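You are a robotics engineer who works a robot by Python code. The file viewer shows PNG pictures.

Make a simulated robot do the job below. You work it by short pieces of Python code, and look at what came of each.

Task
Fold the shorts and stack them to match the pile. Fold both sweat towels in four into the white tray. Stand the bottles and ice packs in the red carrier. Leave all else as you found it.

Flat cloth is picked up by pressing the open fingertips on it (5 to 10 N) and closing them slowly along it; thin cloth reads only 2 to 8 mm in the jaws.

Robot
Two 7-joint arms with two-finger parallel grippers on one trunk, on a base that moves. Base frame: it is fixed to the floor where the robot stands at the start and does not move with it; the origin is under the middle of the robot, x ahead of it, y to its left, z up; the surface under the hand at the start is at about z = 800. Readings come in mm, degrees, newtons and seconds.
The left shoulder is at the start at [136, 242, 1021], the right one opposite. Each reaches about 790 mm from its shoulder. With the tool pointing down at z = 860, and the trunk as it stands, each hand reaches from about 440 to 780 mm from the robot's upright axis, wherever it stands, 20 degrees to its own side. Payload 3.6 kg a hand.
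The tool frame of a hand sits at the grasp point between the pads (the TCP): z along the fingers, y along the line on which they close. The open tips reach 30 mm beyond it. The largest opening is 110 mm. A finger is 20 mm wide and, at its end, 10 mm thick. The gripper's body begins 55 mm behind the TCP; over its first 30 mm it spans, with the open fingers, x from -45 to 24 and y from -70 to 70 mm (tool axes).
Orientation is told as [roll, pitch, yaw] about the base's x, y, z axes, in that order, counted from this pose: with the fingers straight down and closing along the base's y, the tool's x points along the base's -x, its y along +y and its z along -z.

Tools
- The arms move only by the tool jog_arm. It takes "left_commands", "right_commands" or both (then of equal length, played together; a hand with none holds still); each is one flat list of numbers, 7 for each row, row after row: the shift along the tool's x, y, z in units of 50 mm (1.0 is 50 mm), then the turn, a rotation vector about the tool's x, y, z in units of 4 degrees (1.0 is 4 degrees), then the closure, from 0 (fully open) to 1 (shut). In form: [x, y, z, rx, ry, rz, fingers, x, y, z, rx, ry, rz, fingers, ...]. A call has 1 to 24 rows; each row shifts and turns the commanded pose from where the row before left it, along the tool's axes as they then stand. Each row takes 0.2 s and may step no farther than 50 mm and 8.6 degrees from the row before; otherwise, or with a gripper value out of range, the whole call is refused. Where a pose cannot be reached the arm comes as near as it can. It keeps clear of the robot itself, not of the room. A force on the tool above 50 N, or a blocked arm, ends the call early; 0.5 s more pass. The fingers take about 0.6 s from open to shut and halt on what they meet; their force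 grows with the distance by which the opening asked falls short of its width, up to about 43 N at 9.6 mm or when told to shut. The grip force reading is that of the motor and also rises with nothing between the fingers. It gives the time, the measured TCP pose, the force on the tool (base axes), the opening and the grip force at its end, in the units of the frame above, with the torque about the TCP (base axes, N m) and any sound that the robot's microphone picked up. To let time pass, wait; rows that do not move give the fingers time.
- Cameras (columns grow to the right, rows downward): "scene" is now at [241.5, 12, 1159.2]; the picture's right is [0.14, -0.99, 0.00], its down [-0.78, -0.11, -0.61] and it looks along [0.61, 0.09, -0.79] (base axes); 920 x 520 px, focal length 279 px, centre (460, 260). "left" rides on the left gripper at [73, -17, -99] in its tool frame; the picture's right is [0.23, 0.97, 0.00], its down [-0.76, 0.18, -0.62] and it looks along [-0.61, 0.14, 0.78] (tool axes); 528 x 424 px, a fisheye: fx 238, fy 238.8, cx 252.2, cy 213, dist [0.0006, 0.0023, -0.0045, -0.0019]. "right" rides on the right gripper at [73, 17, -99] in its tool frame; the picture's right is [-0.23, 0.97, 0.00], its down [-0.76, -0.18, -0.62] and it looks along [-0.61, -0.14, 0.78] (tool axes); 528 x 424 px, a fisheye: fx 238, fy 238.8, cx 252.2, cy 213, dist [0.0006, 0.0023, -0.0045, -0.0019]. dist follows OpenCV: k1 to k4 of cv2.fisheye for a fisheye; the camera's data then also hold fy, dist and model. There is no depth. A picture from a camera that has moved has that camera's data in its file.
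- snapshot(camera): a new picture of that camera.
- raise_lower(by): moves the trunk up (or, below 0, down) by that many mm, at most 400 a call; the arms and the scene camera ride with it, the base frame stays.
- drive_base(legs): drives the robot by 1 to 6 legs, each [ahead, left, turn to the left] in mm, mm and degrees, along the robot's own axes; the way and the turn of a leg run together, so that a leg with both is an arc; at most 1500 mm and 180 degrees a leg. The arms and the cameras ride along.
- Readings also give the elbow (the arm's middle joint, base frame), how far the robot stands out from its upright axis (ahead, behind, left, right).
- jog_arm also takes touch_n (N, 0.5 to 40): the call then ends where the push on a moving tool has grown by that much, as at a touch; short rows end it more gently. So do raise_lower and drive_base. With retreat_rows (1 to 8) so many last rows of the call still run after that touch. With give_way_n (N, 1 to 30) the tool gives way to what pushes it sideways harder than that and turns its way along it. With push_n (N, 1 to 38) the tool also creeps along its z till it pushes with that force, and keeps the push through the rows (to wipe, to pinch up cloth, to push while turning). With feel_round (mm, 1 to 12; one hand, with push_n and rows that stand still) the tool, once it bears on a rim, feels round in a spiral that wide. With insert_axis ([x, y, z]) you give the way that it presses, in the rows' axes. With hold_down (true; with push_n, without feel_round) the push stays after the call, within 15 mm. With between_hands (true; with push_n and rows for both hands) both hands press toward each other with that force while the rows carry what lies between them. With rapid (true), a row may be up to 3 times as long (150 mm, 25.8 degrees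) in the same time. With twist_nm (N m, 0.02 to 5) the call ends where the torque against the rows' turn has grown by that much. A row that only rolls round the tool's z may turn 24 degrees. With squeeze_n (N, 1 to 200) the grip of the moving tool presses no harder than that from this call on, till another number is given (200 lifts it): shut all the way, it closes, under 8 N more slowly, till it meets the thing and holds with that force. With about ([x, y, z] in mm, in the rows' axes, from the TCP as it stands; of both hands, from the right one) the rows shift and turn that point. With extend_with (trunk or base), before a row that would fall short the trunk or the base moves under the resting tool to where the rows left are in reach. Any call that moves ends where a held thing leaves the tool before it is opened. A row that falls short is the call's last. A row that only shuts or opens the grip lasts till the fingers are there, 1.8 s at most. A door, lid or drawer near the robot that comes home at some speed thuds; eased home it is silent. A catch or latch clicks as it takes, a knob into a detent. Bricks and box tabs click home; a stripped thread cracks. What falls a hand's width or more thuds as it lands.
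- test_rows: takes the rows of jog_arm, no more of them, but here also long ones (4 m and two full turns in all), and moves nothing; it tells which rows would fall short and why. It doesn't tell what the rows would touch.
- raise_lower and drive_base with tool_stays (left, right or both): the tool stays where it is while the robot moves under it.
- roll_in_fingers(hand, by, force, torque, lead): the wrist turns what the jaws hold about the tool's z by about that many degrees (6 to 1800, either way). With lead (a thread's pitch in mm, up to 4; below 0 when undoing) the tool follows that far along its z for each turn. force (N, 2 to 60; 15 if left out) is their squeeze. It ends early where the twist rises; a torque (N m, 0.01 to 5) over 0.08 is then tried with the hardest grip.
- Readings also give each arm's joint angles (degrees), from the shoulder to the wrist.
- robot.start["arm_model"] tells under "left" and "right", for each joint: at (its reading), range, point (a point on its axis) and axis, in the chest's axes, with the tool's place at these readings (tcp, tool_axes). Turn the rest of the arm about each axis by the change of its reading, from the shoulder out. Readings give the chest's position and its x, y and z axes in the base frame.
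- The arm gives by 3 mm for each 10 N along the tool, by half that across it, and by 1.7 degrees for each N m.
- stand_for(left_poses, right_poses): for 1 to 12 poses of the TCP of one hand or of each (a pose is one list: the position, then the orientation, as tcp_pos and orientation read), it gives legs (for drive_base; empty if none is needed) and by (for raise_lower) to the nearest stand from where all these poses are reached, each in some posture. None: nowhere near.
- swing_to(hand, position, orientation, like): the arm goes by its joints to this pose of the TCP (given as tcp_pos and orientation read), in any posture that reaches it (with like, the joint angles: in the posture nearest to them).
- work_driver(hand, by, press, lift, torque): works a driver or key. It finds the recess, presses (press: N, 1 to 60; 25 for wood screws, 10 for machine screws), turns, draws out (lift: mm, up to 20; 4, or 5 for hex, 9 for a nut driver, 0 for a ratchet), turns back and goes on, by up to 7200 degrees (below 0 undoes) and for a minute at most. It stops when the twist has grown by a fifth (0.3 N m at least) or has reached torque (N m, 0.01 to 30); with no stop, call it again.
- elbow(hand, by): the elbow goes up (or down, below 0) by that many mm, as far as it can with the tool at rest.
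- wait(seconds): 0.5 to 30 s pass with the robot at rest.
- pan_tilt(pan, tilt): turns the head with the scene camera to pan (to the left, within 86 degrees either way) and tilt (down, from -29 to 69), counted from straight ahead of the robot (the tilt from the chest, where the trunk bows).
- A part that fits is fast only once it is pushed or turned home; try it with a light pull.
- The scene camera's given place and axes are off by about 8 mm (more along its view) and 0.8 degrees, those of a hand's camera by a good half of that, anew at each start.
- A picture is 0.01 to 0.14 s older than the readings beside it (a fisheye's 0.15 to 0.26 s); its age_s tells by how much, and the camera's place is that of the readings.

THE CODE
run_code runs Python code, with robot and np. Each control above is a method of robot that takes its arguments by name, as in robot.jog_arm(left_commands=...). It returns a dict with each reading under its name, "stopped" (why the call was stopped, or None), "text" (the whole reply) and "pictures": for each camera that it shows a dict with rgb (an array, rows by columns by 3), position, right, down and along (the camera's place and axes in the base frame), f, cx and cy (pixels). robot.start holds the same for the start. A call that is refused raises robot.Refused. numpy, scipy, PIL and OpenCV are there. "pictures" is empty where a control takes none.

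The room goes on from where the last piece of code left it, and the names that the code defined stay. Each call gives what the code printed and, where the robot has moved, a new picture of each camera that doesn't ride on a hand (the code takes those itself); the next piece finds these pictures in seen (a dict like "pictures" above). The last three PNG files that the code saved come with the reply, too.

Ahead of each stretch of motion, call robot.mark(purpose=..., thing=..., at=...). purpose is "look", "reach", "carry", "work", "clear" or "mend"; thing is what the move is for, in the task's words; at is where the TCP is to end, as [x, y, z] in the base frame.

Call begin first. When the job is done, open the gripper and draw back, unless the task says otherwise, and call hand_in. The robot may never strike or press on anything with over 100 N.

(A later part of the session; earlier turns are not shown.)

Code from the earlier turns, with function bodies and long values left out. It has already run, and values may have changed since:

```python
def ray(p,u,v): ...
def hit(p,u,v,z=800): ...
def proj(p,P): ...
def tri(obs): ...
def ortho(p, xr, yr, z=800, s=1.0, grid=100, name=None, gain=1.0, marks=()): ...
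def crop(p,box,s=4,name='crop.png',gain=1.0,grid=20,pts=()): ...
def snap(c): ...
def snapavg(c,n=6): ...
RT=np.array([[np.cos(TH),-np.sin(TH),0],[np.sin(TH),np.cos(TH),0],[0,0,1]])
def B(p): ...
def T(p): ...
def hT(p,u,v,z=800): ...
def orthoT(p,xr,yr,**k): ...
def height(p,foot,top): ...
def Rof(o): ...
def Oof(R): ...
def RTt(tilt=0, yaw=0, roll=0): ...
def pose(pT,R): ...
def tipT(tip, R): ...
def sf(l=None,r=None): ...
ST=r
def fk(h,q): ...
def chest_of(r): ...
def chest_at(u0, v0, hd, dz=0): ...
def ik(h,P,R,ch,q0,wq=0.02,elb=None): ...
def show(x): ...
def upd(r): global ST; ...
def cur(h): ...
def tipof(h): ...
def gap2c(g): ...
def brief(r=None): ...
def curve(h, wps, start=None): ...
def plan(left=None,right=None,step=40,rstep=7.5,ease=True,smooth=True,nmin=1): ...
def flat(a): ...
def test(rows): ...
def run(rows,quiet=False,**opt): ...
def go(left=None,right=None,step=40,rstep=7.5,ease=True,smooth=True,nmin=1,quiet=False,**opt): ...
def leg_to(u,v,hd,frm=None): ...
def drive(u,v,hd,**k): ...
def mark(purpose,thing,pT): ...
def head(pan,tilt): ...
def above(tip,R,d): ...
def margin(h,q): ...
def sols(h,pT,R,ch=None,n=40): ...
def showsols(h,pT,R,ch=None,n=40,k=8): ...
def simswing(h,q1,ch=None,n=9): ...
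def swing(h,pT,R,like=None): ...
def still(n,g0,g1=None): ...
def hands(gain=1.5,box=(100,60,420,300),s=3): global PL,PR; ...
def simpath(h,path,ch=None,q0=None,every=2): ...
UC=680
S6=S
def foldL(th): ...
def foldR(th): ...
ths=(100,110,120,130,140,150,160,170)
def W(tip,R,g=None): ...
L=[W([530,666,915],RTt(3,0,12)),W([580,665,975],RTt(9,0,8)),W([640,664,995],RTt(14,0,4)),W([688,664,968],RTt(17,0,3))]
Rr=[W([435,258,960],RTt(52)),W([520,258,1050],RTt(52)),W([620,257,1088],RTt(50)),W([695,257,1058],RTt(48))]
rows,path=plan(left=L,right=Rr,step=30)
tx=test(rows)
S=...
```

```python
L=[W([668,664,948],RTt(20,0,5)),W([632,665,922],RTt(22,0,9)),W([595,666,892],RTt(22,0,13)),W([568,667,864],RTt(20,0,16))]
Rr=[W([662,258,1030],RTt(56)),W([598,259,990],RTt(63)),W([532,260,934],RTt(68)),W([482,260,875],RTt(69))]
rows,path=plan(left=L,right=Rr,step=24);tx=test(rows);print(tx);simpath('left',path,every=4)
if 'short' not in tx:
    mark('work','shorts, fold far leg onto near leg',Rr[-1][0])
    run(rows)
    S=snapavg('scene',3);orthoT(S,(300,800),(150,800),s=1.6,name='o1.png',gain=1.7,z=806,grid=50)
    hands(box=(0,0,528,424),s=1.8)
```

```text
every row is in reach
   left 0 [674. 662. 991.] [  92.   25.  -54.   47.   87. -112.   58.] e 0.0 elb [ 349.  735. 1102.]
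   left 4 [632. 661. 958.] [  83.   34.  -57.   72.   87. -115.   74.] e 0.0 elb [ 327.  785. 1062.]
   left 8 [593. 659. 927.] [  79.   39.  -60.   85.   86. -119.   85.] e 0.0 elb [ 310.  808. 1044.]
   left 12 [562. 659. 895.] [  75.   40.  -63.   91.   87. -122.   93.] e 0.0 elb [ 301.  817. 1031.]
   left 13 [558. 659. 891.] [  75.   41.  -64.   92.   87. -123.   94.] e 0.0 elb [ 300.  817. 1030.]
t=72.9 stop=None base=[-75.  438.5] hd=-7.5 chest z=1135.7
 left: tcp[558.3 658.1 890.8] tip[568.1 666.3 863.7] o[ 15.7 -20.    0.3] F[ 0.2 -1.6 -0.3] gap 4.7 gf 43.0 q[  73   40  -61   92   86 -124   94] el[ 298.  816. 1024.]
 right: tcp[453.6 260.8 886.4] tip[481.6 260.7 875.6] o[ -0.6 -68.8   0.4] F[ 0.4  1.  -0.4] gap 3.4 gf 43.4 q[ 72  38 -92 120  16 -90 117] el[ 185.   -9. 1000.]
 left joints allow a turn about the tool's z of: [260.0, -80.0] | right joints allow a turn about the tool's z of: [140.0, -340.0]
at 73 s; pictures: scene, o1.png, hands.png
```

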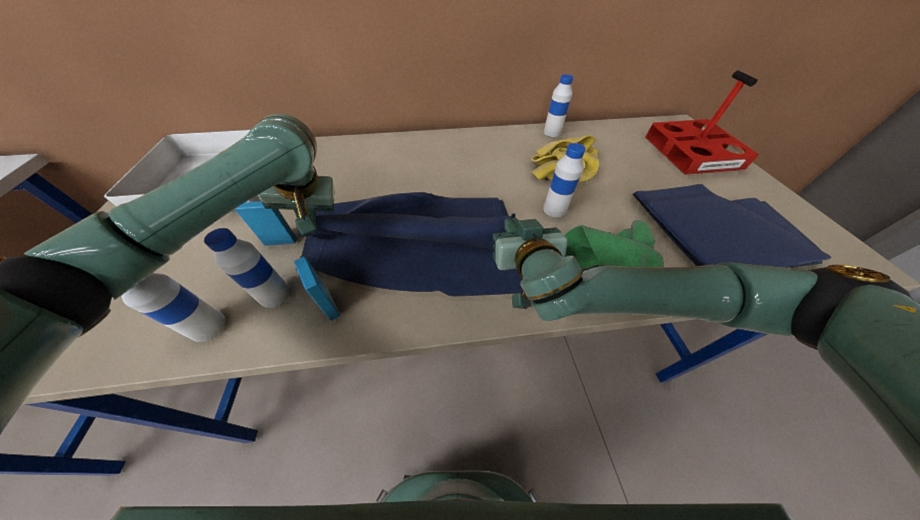

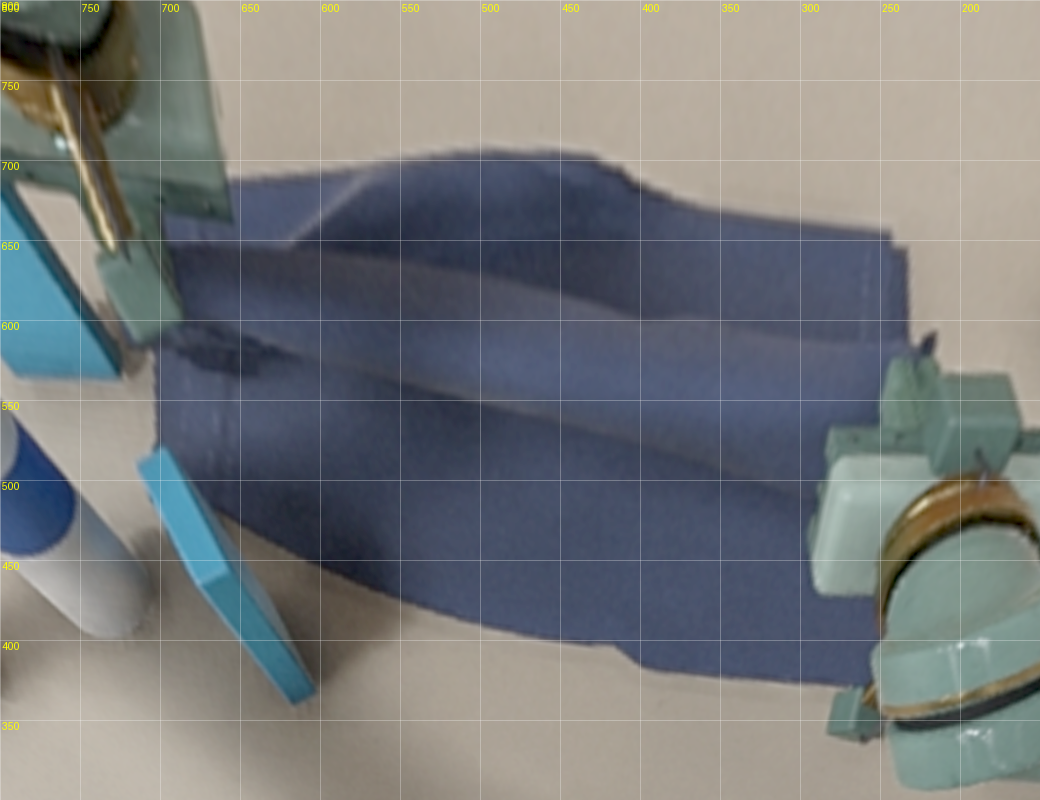

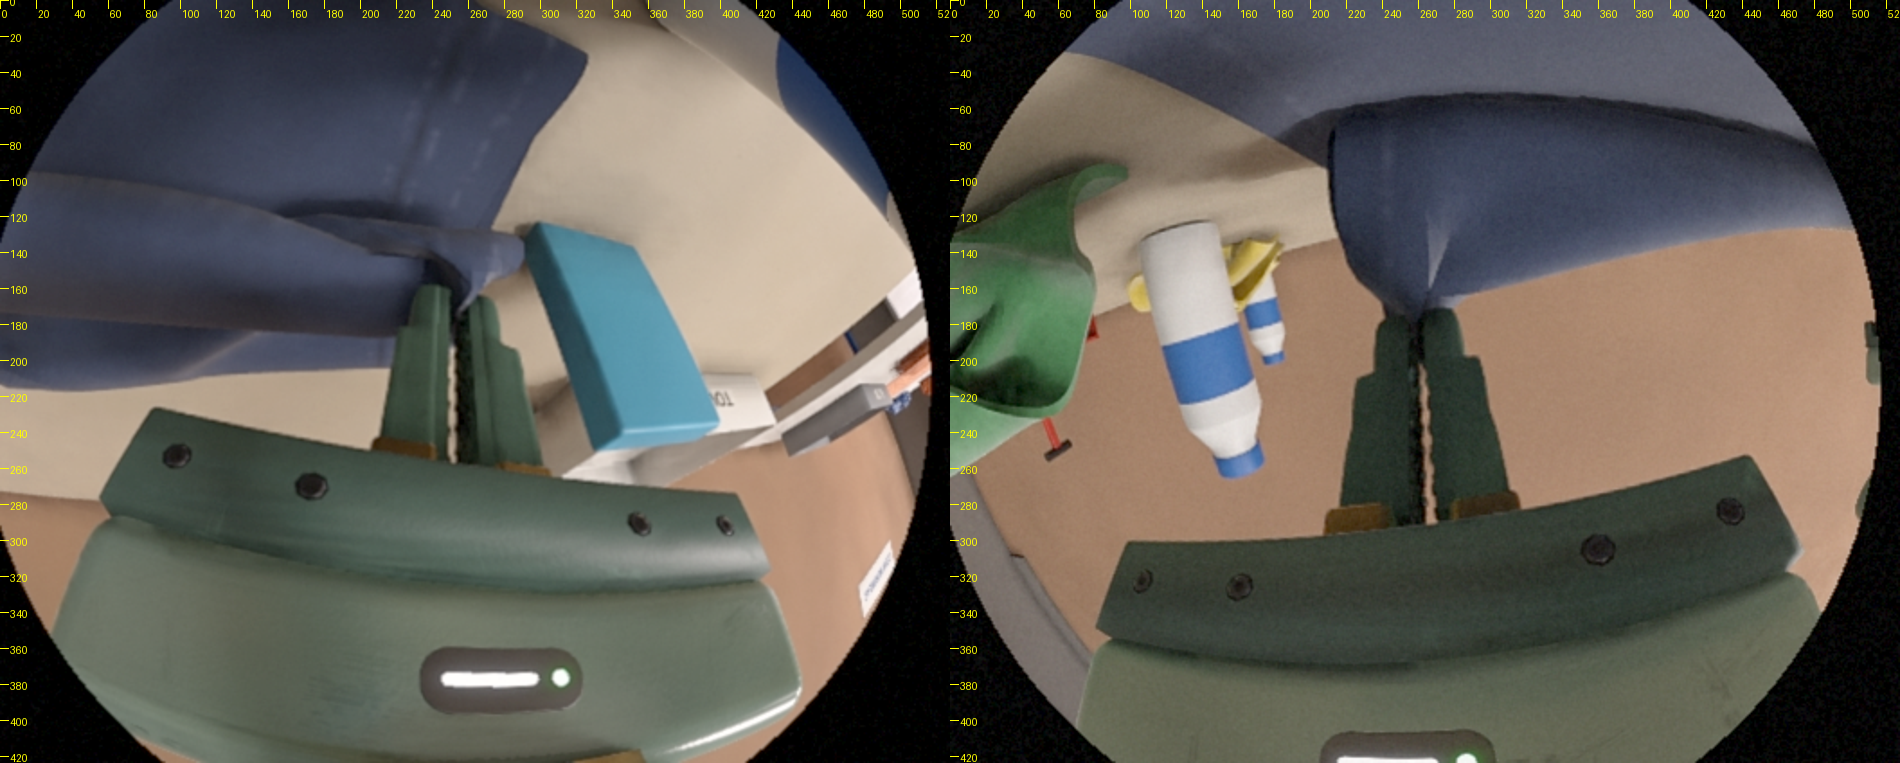

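```python
L=[W([546,670,836],RTt(8,0,16))];Rr=[W([456,259,836],RTt(58))]
rows,path=plan(left=L,right=Rr,step=12,rstep=4);tx=test(rows);print(tx);simpath('left',path,every=4)
if 'short' not in tx:
    mark('work','shorts, fold far leg onto near leg',Rr[-1][0])
    run(rows)
    S=snapavg('scene',3);orthoT(S,(300,800),(150,800),s=1.3,name='o0.png',gain=1.7,z=806,grid=50)
    mark('clear','shorts, waist corner',cur('left')[0]+[0,-15,60])
    p,R=cur('left')
    run({'left':still(1,gap2c(36))},quiet=True)
    go(left=[(p-45*T(R[:,2])+[0,0,10],R,gap2c(36))],step=25)
    S=snapavg('scene',3);orthoT(S,(300,800),(150,800),s=1.6,name='o1.png',gain=1.7,z=806,grid=50)
    hands(box=(0,0,528,424),s=1.8)
```

```text
every row is in reach
   left 0 [556. 659. 888.] [  73.   40.  -61.   91.   88. -124.   94.] e 0.0 elb [ 299.  813. 1024.]
   left 4 [542. 662. 865.] [  74.   38.  -63.   85.   97. -129.   93.] e 0.0 elb [ 304.  804. 1023.]
t=74.9 stop=None base=[-75.  438.5] hd=-7.5 chest z=1135.7
 left: tcp[541.7 661.5 864.9] tip[545.7 669.7 836.3] o[15.8 -8.1 -0.1] F[-0.4 -3.4 -0.3] gap 4.7 gf 42.8 q[  74   38  -63   85   97 -129   93] el[ 303.  805. 1023.]
 right: tcp[430.8 259.3 850.9] tip[456.2 259.3 835. ] o[ -0.1 -58.    0.1] F[0.7 2.9 0.1] gap 3.4 gf 43.1 q[ 71  39 -93 121  26 -90 115] el[180. -13. 998.]
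 left joints allow a turn about the tool's z of: [260.0, -80.0] | right joints allow a turn about the tool's z of: [140.0, -330.0]
t=76.7 stop=None base=[-75.  438.5] hd=-7.5 chest z=1135.7
 left: tcp[535.5 649.5 918.7] tip[539.5 657.7 890.1] o[15.8 -8.  -0.2] F[ 0.1 -0.2  0. ] gap 35.6 gf 0.1 q[  82   39  -66   88  110 -138  102] el[ 314.  807. 1056.]
 right: tcp[430.7 258.9 851.1] tip[456.1 258.8 835.2] o[ -0.3 -58.    0.1] F[0.1 0.8 0. ] gap 3.4 gf 42.8 q[ 71  39 -93 121  26 -91 115] el[181. -13. 998.]
 left joints allow a turn about the tool's z of: [280.0, -70.0]
at 77 s; pictures: scene, o0.png, o1.png, hands.png
```

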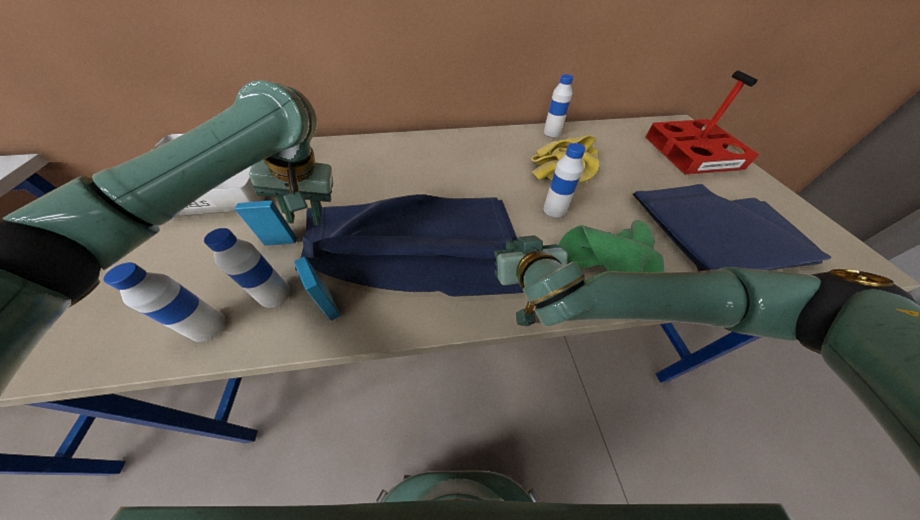

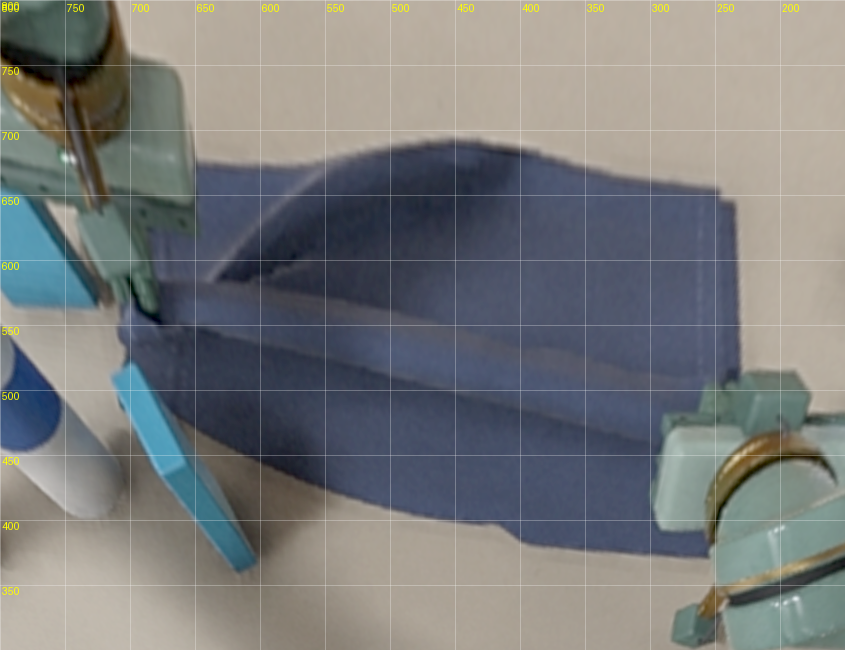

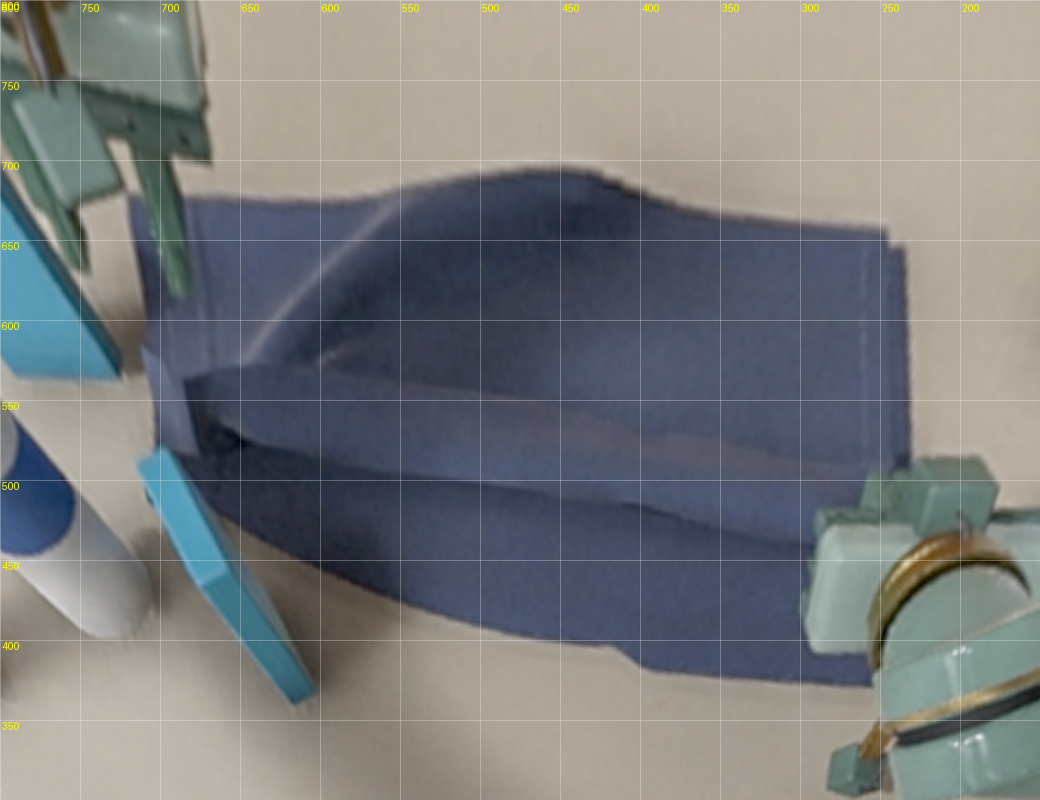

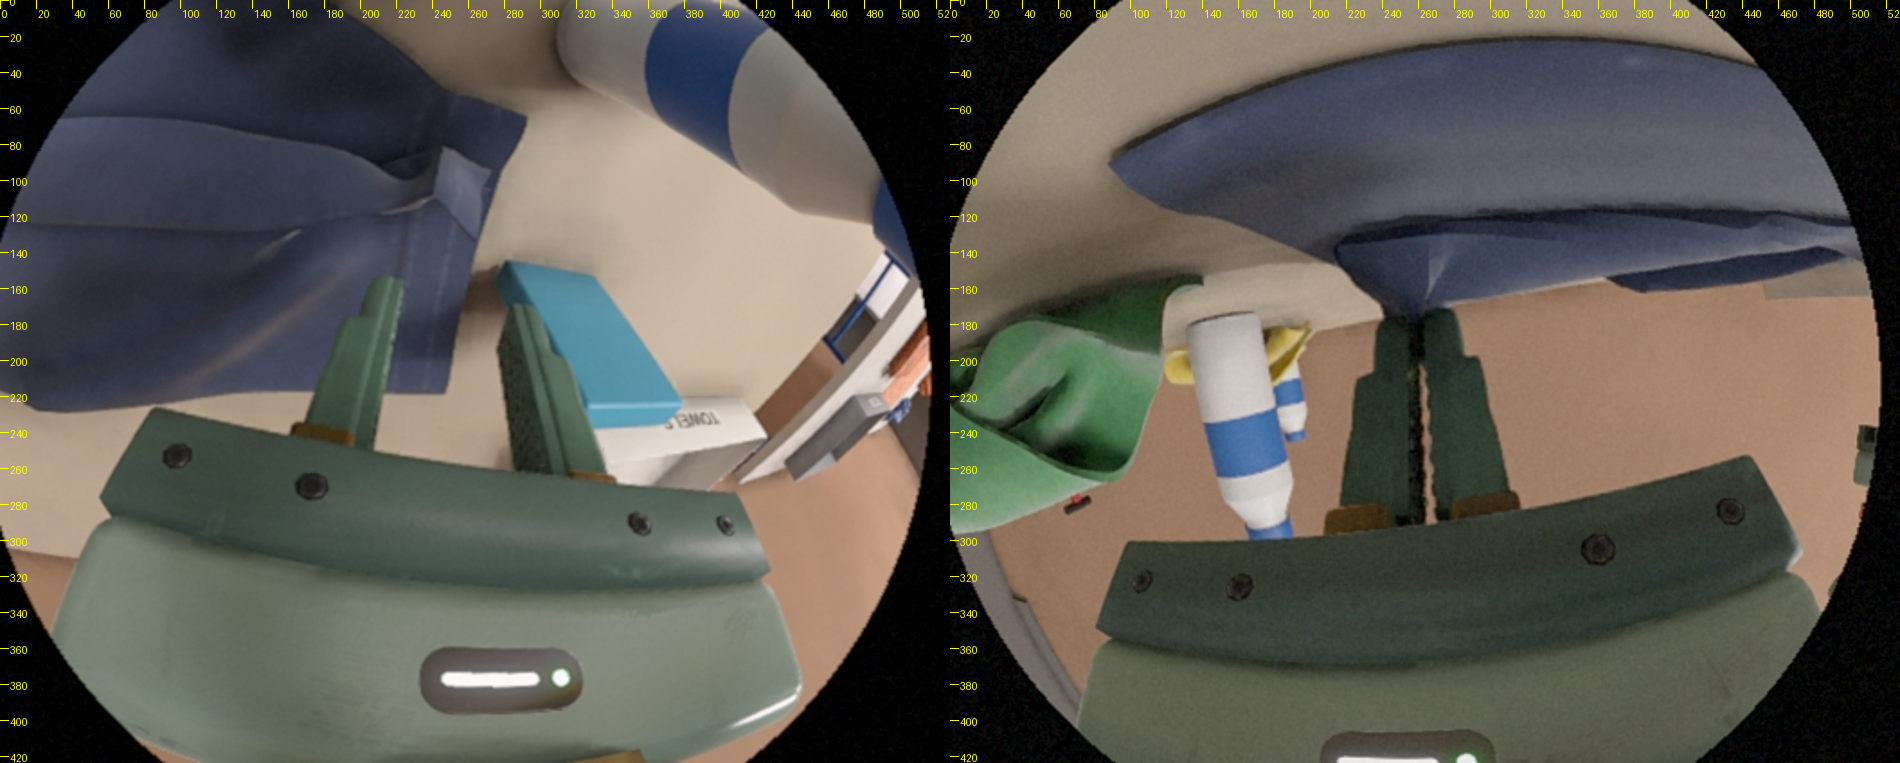

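```python
PL=snapavg('left',6);S=snapavg('scene',8)
crop(PL,(20,20,320,240),s=5,name='c1.png',gain=1.9)
crop(S,(290,180,530,305),s=7,name='c2.png',gain=2.0,grid=10)
orthoT(PL,(400,720),(400,760),s=3.5,name='o1.png',gain=2.0,z=812,grid=20)
```

```text
at 77 s; pictures: c1.png, c2.png, o1.png
```

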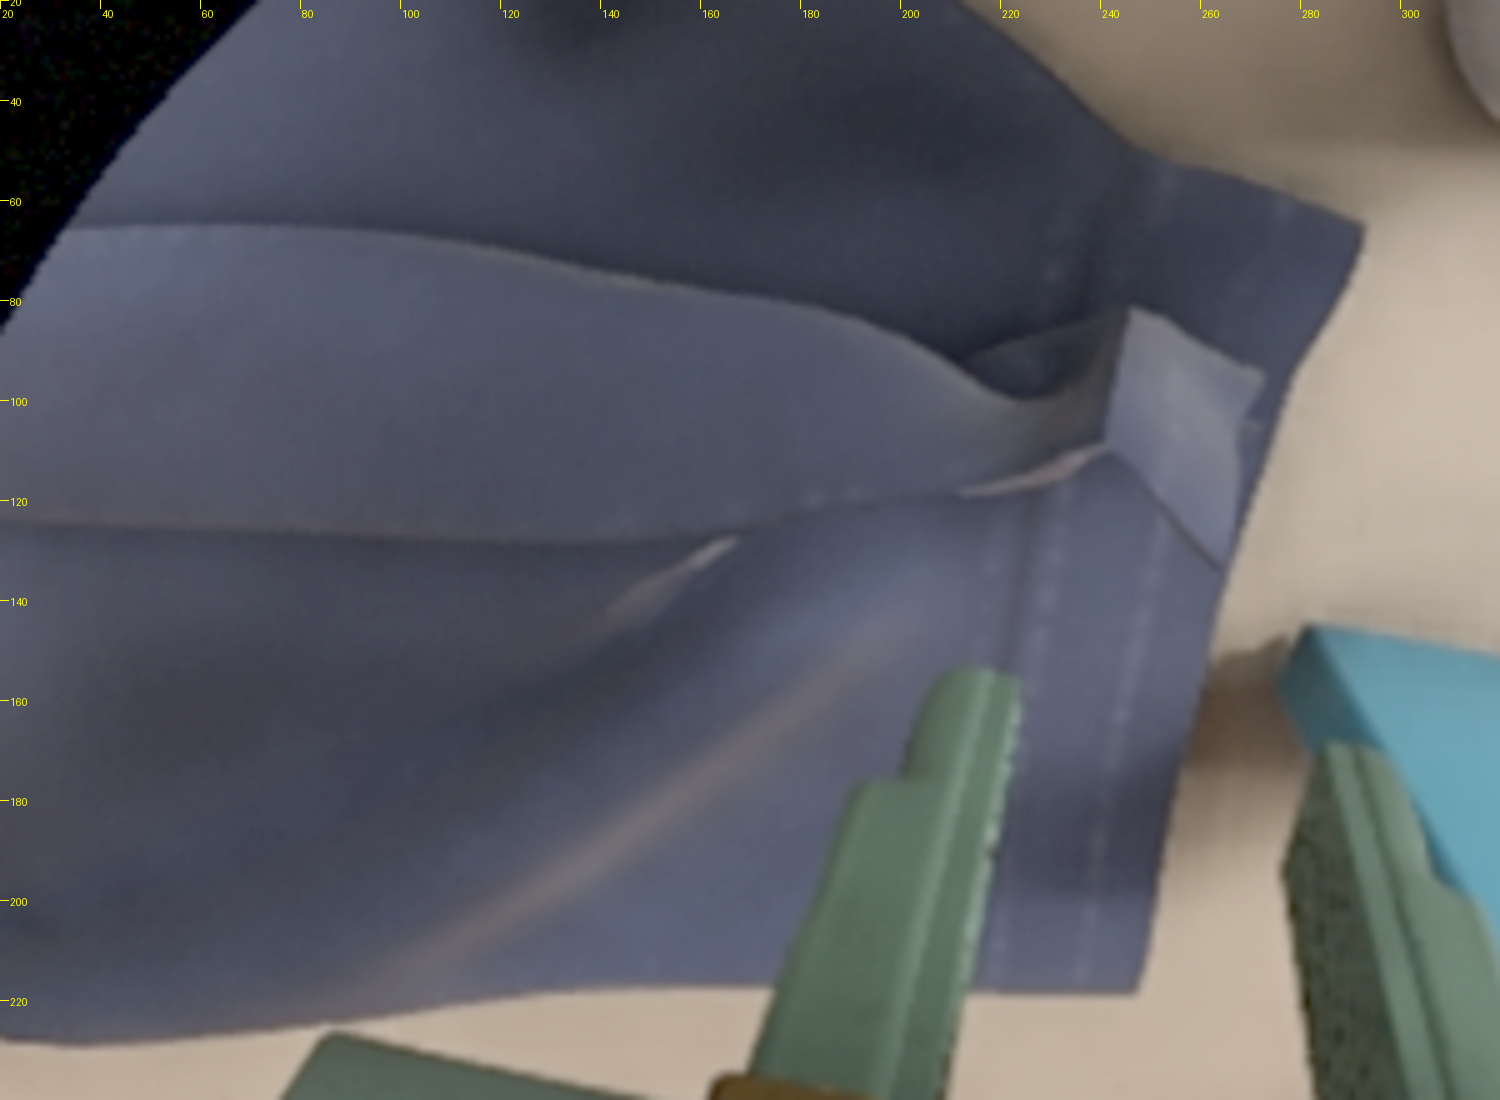

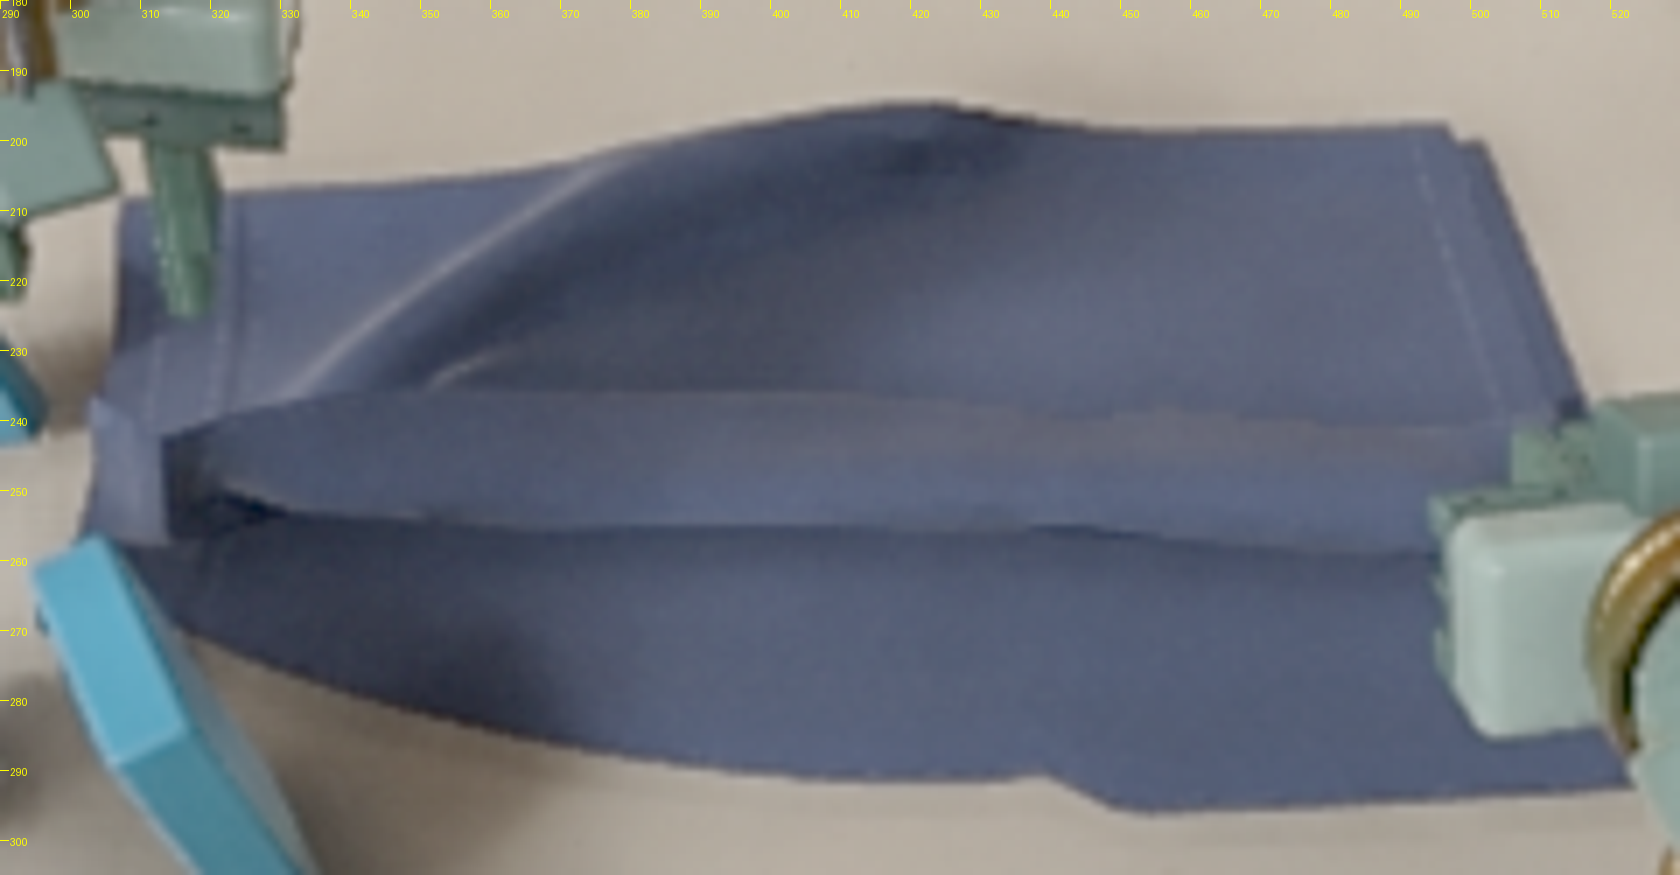

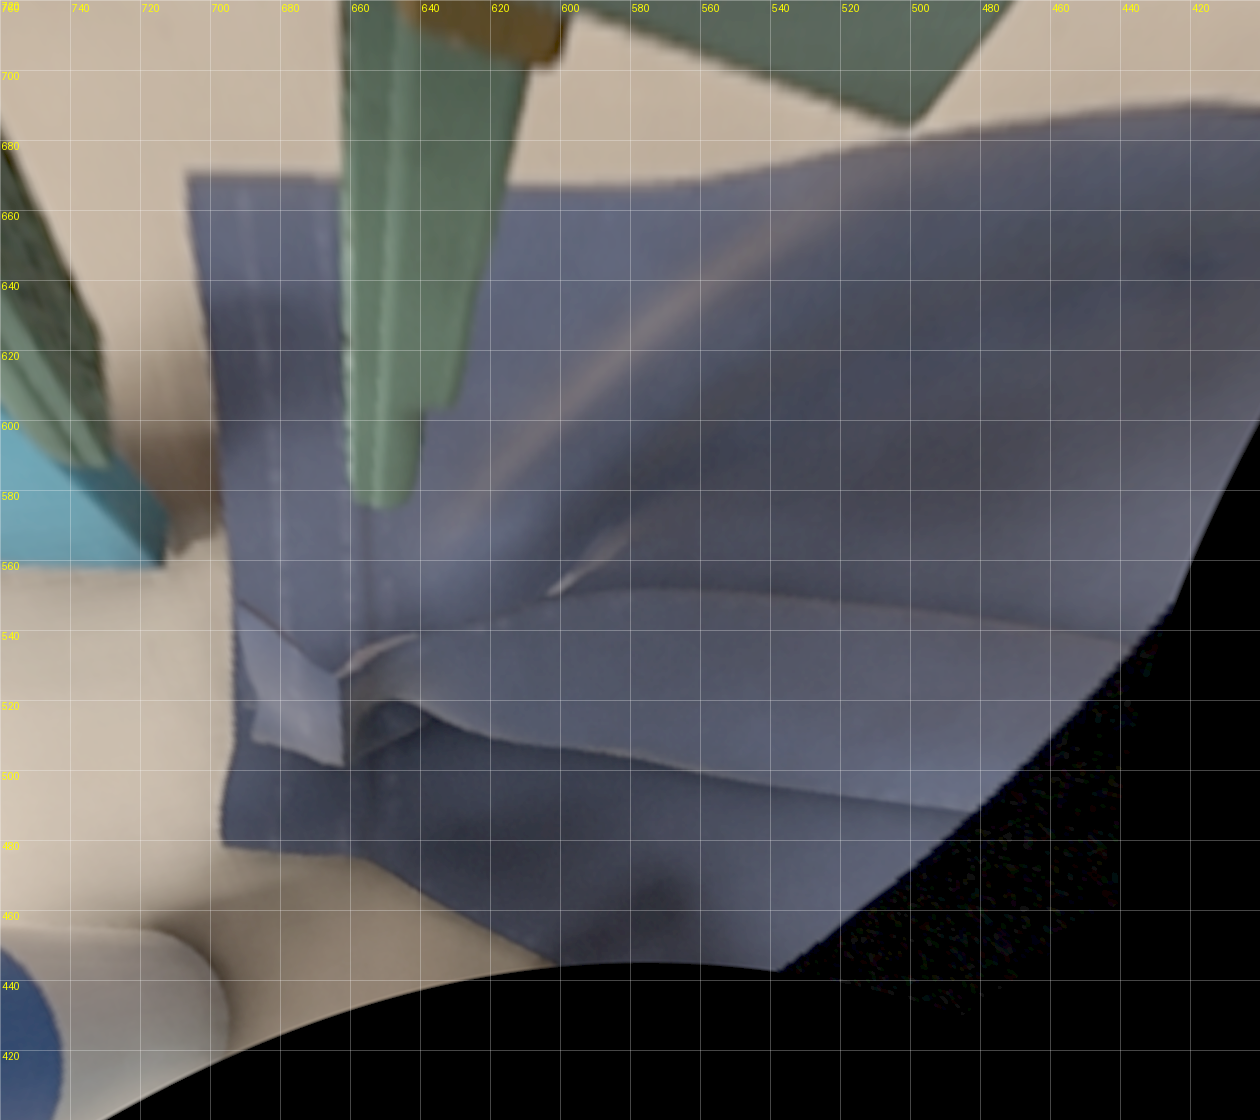

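```python
for n,a,b in [('A',(264,134),(303,237)),('B',(241,108.5),(313,242.5)),('C',(246,81.5),(313.5,257.3)),('E',(167,127),(351.5,235)),('far waist',(247.5,218.5),(307,208.5)),('near waist',(292.5,65),(295.3,268.5))]:
    print(n,show(tri([(PL,*a),(S,*b)])))
PR=snapavg('right',4);crop(PR,(150,90,528,220),s=4,name='c1.png',gain=2.0)
```

```text
A (array([519.3, 670.2, 865.7]), [array([ 4.2, -0.2]), array([ 1.6, -0.2])])
B (array([504. , 649.9, 863.7]), [array([ 3.4, -0.8]), array([ 1.1, -0.4])])
C (array([494.9, 659.4, 830.4]), [array([ 4.5, -0.7]), array([ 1.7, -0.5])])
E (array([548.7, 599.1, 822.7]), [array([-5.5,  5.2]), array([-1.9,  2.2])])
far waist (array([561.1, 658.3, 902.5]), [array([ 0.5, -1.6]), array([ 0. , -0.5])])
near waist (array([476.3, 694.5, 821.9]), [array([4.1, 0.6]), array([ 1.9, -0. ])])
at 77 s; pictures: c1.png
```

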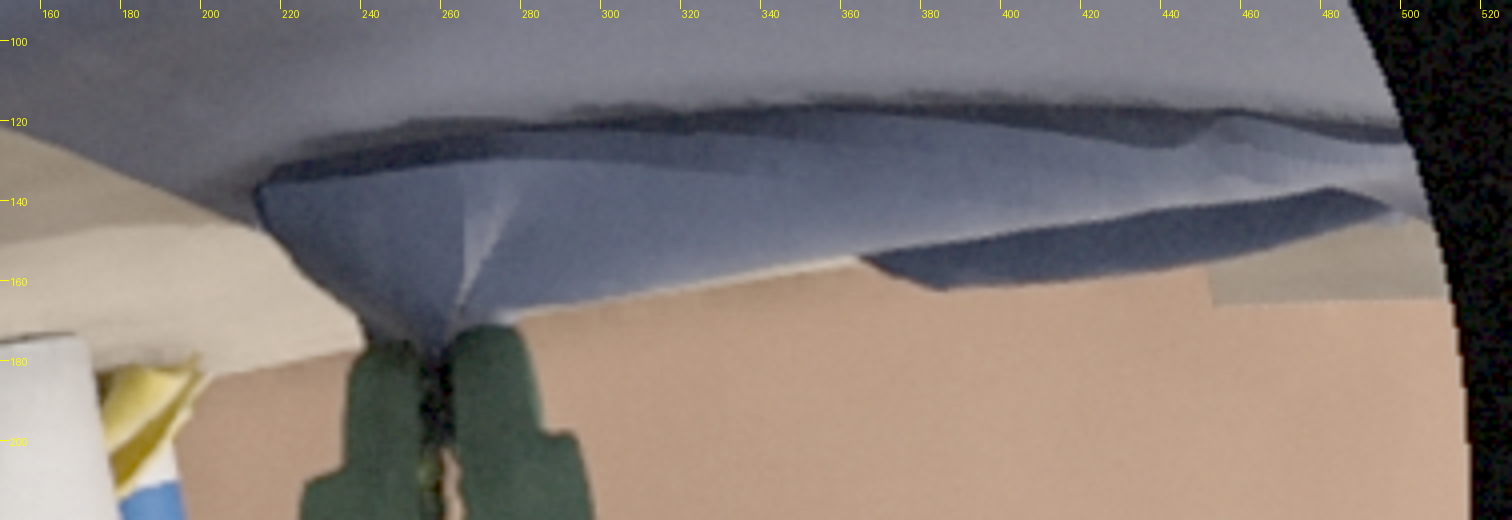

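```python
print('b3 now',show(tri([(S6,96,358),(S,124,272)])))
OB={}
def bottle_pts(u,v):
    a=np.linspace(0,2*np.pi,12,endpoint=False);P=[]
    for z,r in [(820,27),(860,27),(900,27),(925,27),(945,17),(967,17)]:
        P+= [[u+r*np.cos(t),v+r*np.sin(t),z] for t in a]
    return np.array(P)
def box_pts(c,top):
    c=np.array(c,float);P=[]
    for i in range(len(c)):
        for s in np.linspace(0,1,7,endpoint=False):
            q=c[i]+(c[(i+1)%len(c)]-c[i])*s
            P+=[[*q,z] for z in np.linspace(820,top,4)]
    return np.array(P)
OB['b1']=bottle_pts(598,111);OB['b2']=bottle_pts(962,-8);OB['b3']=bottle_pts(372,828);OB['b4']=bottle_pts(430,733)
OB['iA']=box_pts([(362,622),(368,604),(424,626),(418,644)],907);OB['iB']=box_pts([(565,726),(584,726),(584,793),(565,793)],907)
OB['tray']=box_pts([(695,840),(975,840),(975,1130),(695,1130)],863)
OB['carrier']=np.vstack([box_pts([(697,-315),(908,-315),(908,-510),(697,-510)],846),[[u,-412,z] for u in (770,803,835) for z in np.linspace(850,1010,8)]])
def segd(P,a,b):
    t=np.clip((P-a)@(b-a)/((b-a)@(b-a)),0,1);return np.linalg.norm(P-a-t[:,None]*(b-a),axis=1)
def boxd(Q,lo,hi): return np.linalg.norm(np.maximum(0,np.maximum(np.array(lo)-Q,Q-np.array(hi))),axis=1)
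def clear(h,p,R,pts,gap=110):
    Rt=RT.T@R;best=(1e9,'')
    for n,P in OB.items():
        Q=(P-p)@Rt;sy=-17 if h=='left' else 17
        for nm,d in (('upper',segd(P,pts[1],pts[3])-50),('fore',segd(P,pts[3],pts[5])-46),('wrist',segd(P,pts[5],p-100*Rt[:,2])-44),('body',boxd(Q,(-48,-72,-115),(28,72,-55))),('cam',boxd(Q,(58,sy-22,-135),(106,sy+22,-85))),('fing',boxd(Q,(-10,-gap/2-15,-55),(10,gap/2+15,30)))):
            if d.min()<best[0]: best=(round(float(d.min())),n+'/'+nm)
    return best
def check(rows,path,ch=None,q0=None,dotest=True):
    for h in path:
        q=np.array((q0 or {}).get(h,ST[h+'_joint angles']));c=ch or chest_of(ST);worst=(1e9,);me=0;mm=1e9
        for i,(p,R) in enumerate(zip(*path[h])):
            q,e,a,pts=ik(h,B(p),R,c,q,wq=0.05);cl=clear(h,p,R,pts,110*(1-rows[h][i][6]));me=max(me,e);mm=min(mm,margin(h,q).min())
            if cl[0]<worst[0]: worst=(*cl,i)
        print(' ',h,'n',i+1,'clear',worst,'ik err',round(me,1),'margin',round(mm),'q',q.round(),'elb',pts[3].round())
    if dotest and ch is None:
        tx=test(rows);print(' ',tx);return 'short' not in tx
RV=RTt(0,4)
Lw=[W([565,585,890],RTt(4,2,8),0.3),W([577,517,850],RV,0.0),W([577,517,822],RV,0.0)]
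rows,path=plan(left=Lw+[W([577,517,808],RV),W([400,520,808],RV),W([400,510,880],RV)]);check(rows,path)
```

```text
b3 now (array([378.5, 829.7, 970.5]), [array([0.1, 0. ]), array([-0.1, -0. ])])
  left n 15 clear (14, 'iA/body', 11) ik err 0.0 margin 27 q [  83.   34.  -73.  111.  122. -126.  128.] elb [ 323.  785. 1052.]
  every row is in reach
at 77 s; pictures: scene
```

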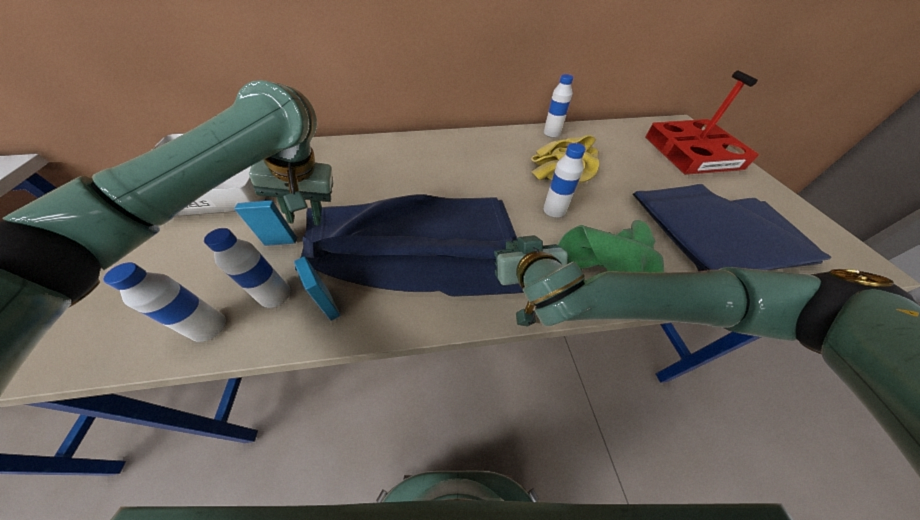

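```python
mark('mend','shorts, smooth the curled edge',[575,500,838])
go(left=[W([562,580,885],RTt(4,2,8),0.3),W([575,502,850],RV,0.0),W([575,500,820],RV,0.0)],step=35,quiet=True)
r=go(left=[W([575,500,796],RV,0.0)],step=3,ease=False,touch_n=1.5)
hands(box=(0,0,528,424),s=1.8,gain=1.8)
```

```text
t=80.2 stop=stopped in row 5 (left hand): the force on the tool changed by as much as was asked; the commanded pose now lies on the row's line, as far along as the tool got base=[-75.  438.5] hd=-7.5 chest z=1135.9
 left: tcp[576.1 499.8 839.7] tip[576.  499.8 809.7] o[-0.1  0.1  4.1] F[-0.2 -0.3  1.3] gap 109.7 gf 0.0 q[  78   12  -60   51   95 -116   82] el[ 339.  666. 1025.]
 right: tcp[430.5 258.7 851.2] tip[455.9 258.7 835.3] o[ -0.2 -58.    0.1] F[-0.1  0.5  0. ] gap 3.4 gf 42.6 q[ 71  39 -93 121  26 -91 115] el[180. -13. 998.]
 left joints allow a turn about the tool's z of: [250.0, -90.0] | stopped in row 5 (left hand): the force on the tool changed by as much as was asked; the commanded pose now lies on the row's line, as far along as the tool got
at 80 s; pictures: scene, hands.png
```

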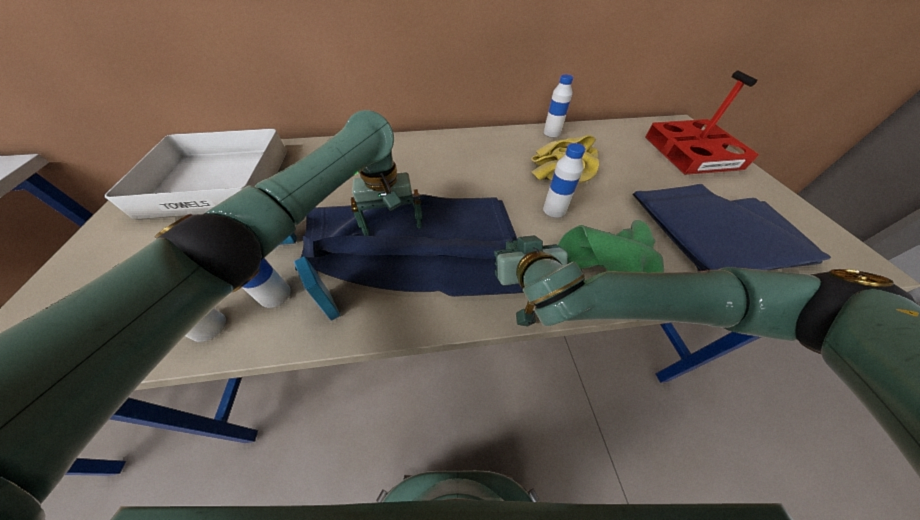

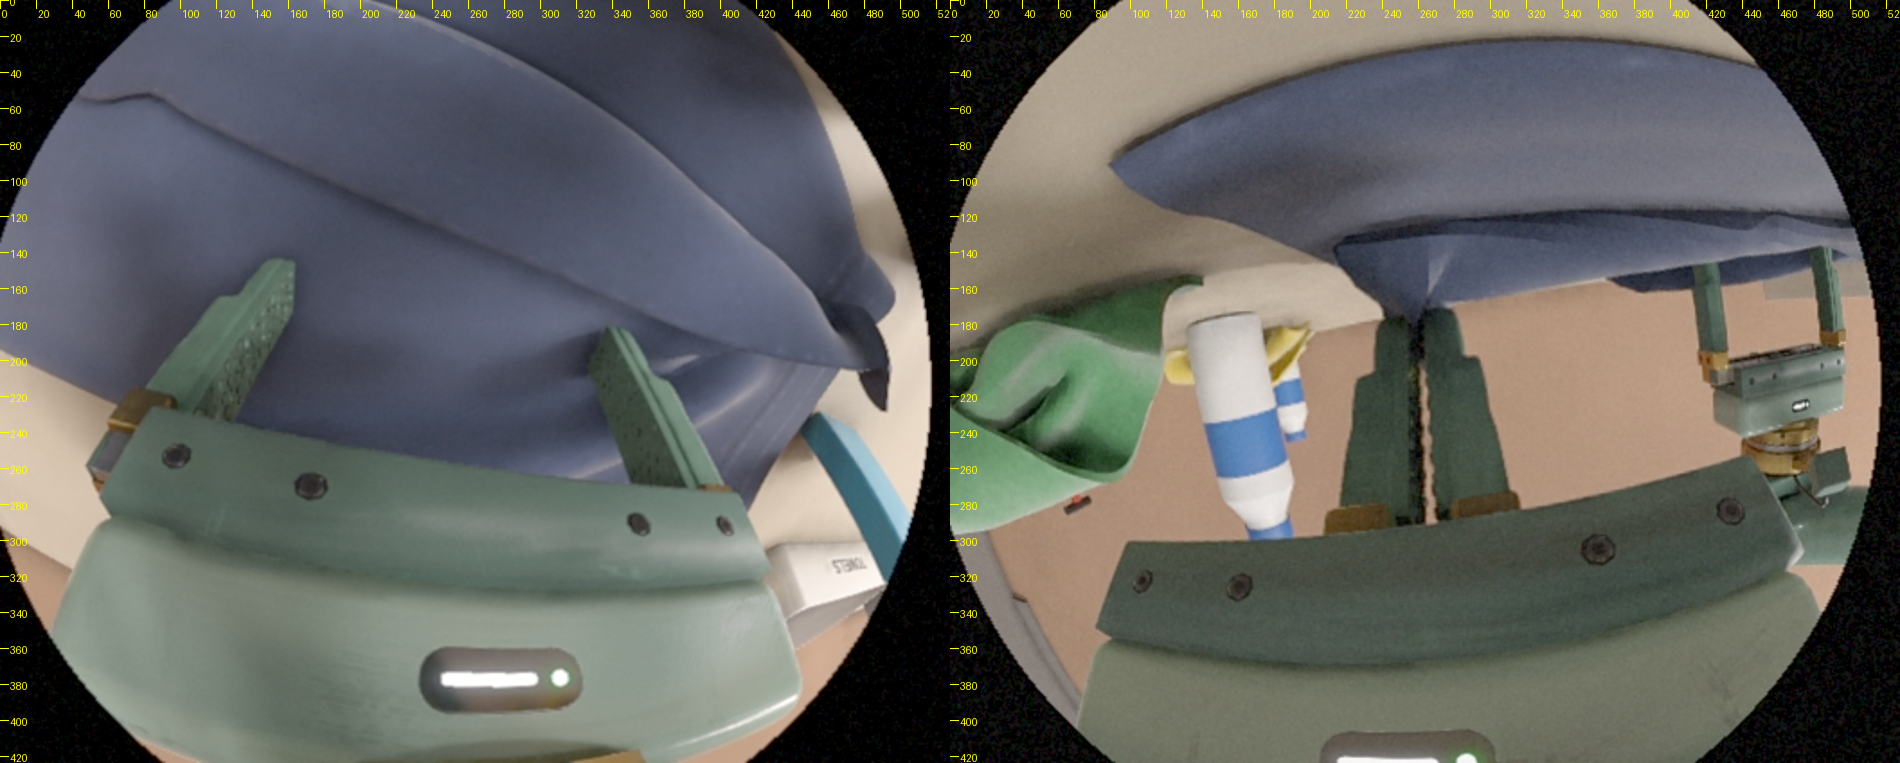

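```python
mark('mend','shorts, smooth the curled edge',[400,500,845])
r=go(left=[W([572,500,813],RV),W([490,500,813],RV)],step=15,smooth=False)
hands(box=(0,0,528,424),s=1.8,gain=1.8)
def top(box=((300,800),(150,800)),s=1.6,z=806,gain=1.8,name='o1.png',n=3,grid=50,marks=()):
    global S
    S=snapavg('scene',n);orthoT(S,*box,s=s,name=name,gain=gain,z=z,grid=grid,marks=marks)
top()
```

```text
t=82.0 stop=None base=[-75.  438.5] hd=-7.5 chest z=1135.9
 left: tcp[489.5 500.1 842.1] tip[489.6 500.  812.1] o[-0.1 -0.3  4.1] F[ 0.3 -0.1  0.1] gap 109.7 gf 0.2 q[  72   24  -64   84  104 -123  106] el[ 320.  734. 1000.]
 right: tcp[430.7 258.8 851.1] tip[456.1 258.7 835.2] o[ -0.3 -58.    0.1] F[0.1 0.4 0. ] gap 3.4 gf 43.0 q[ 71  39 -93 121  26 -91 115] el[180. -13. 998.]
 left joints allow a turn about the tool's z of: [290.0, -70.0]
at 82 s; pictures: scene, hands.png, o1.png
```

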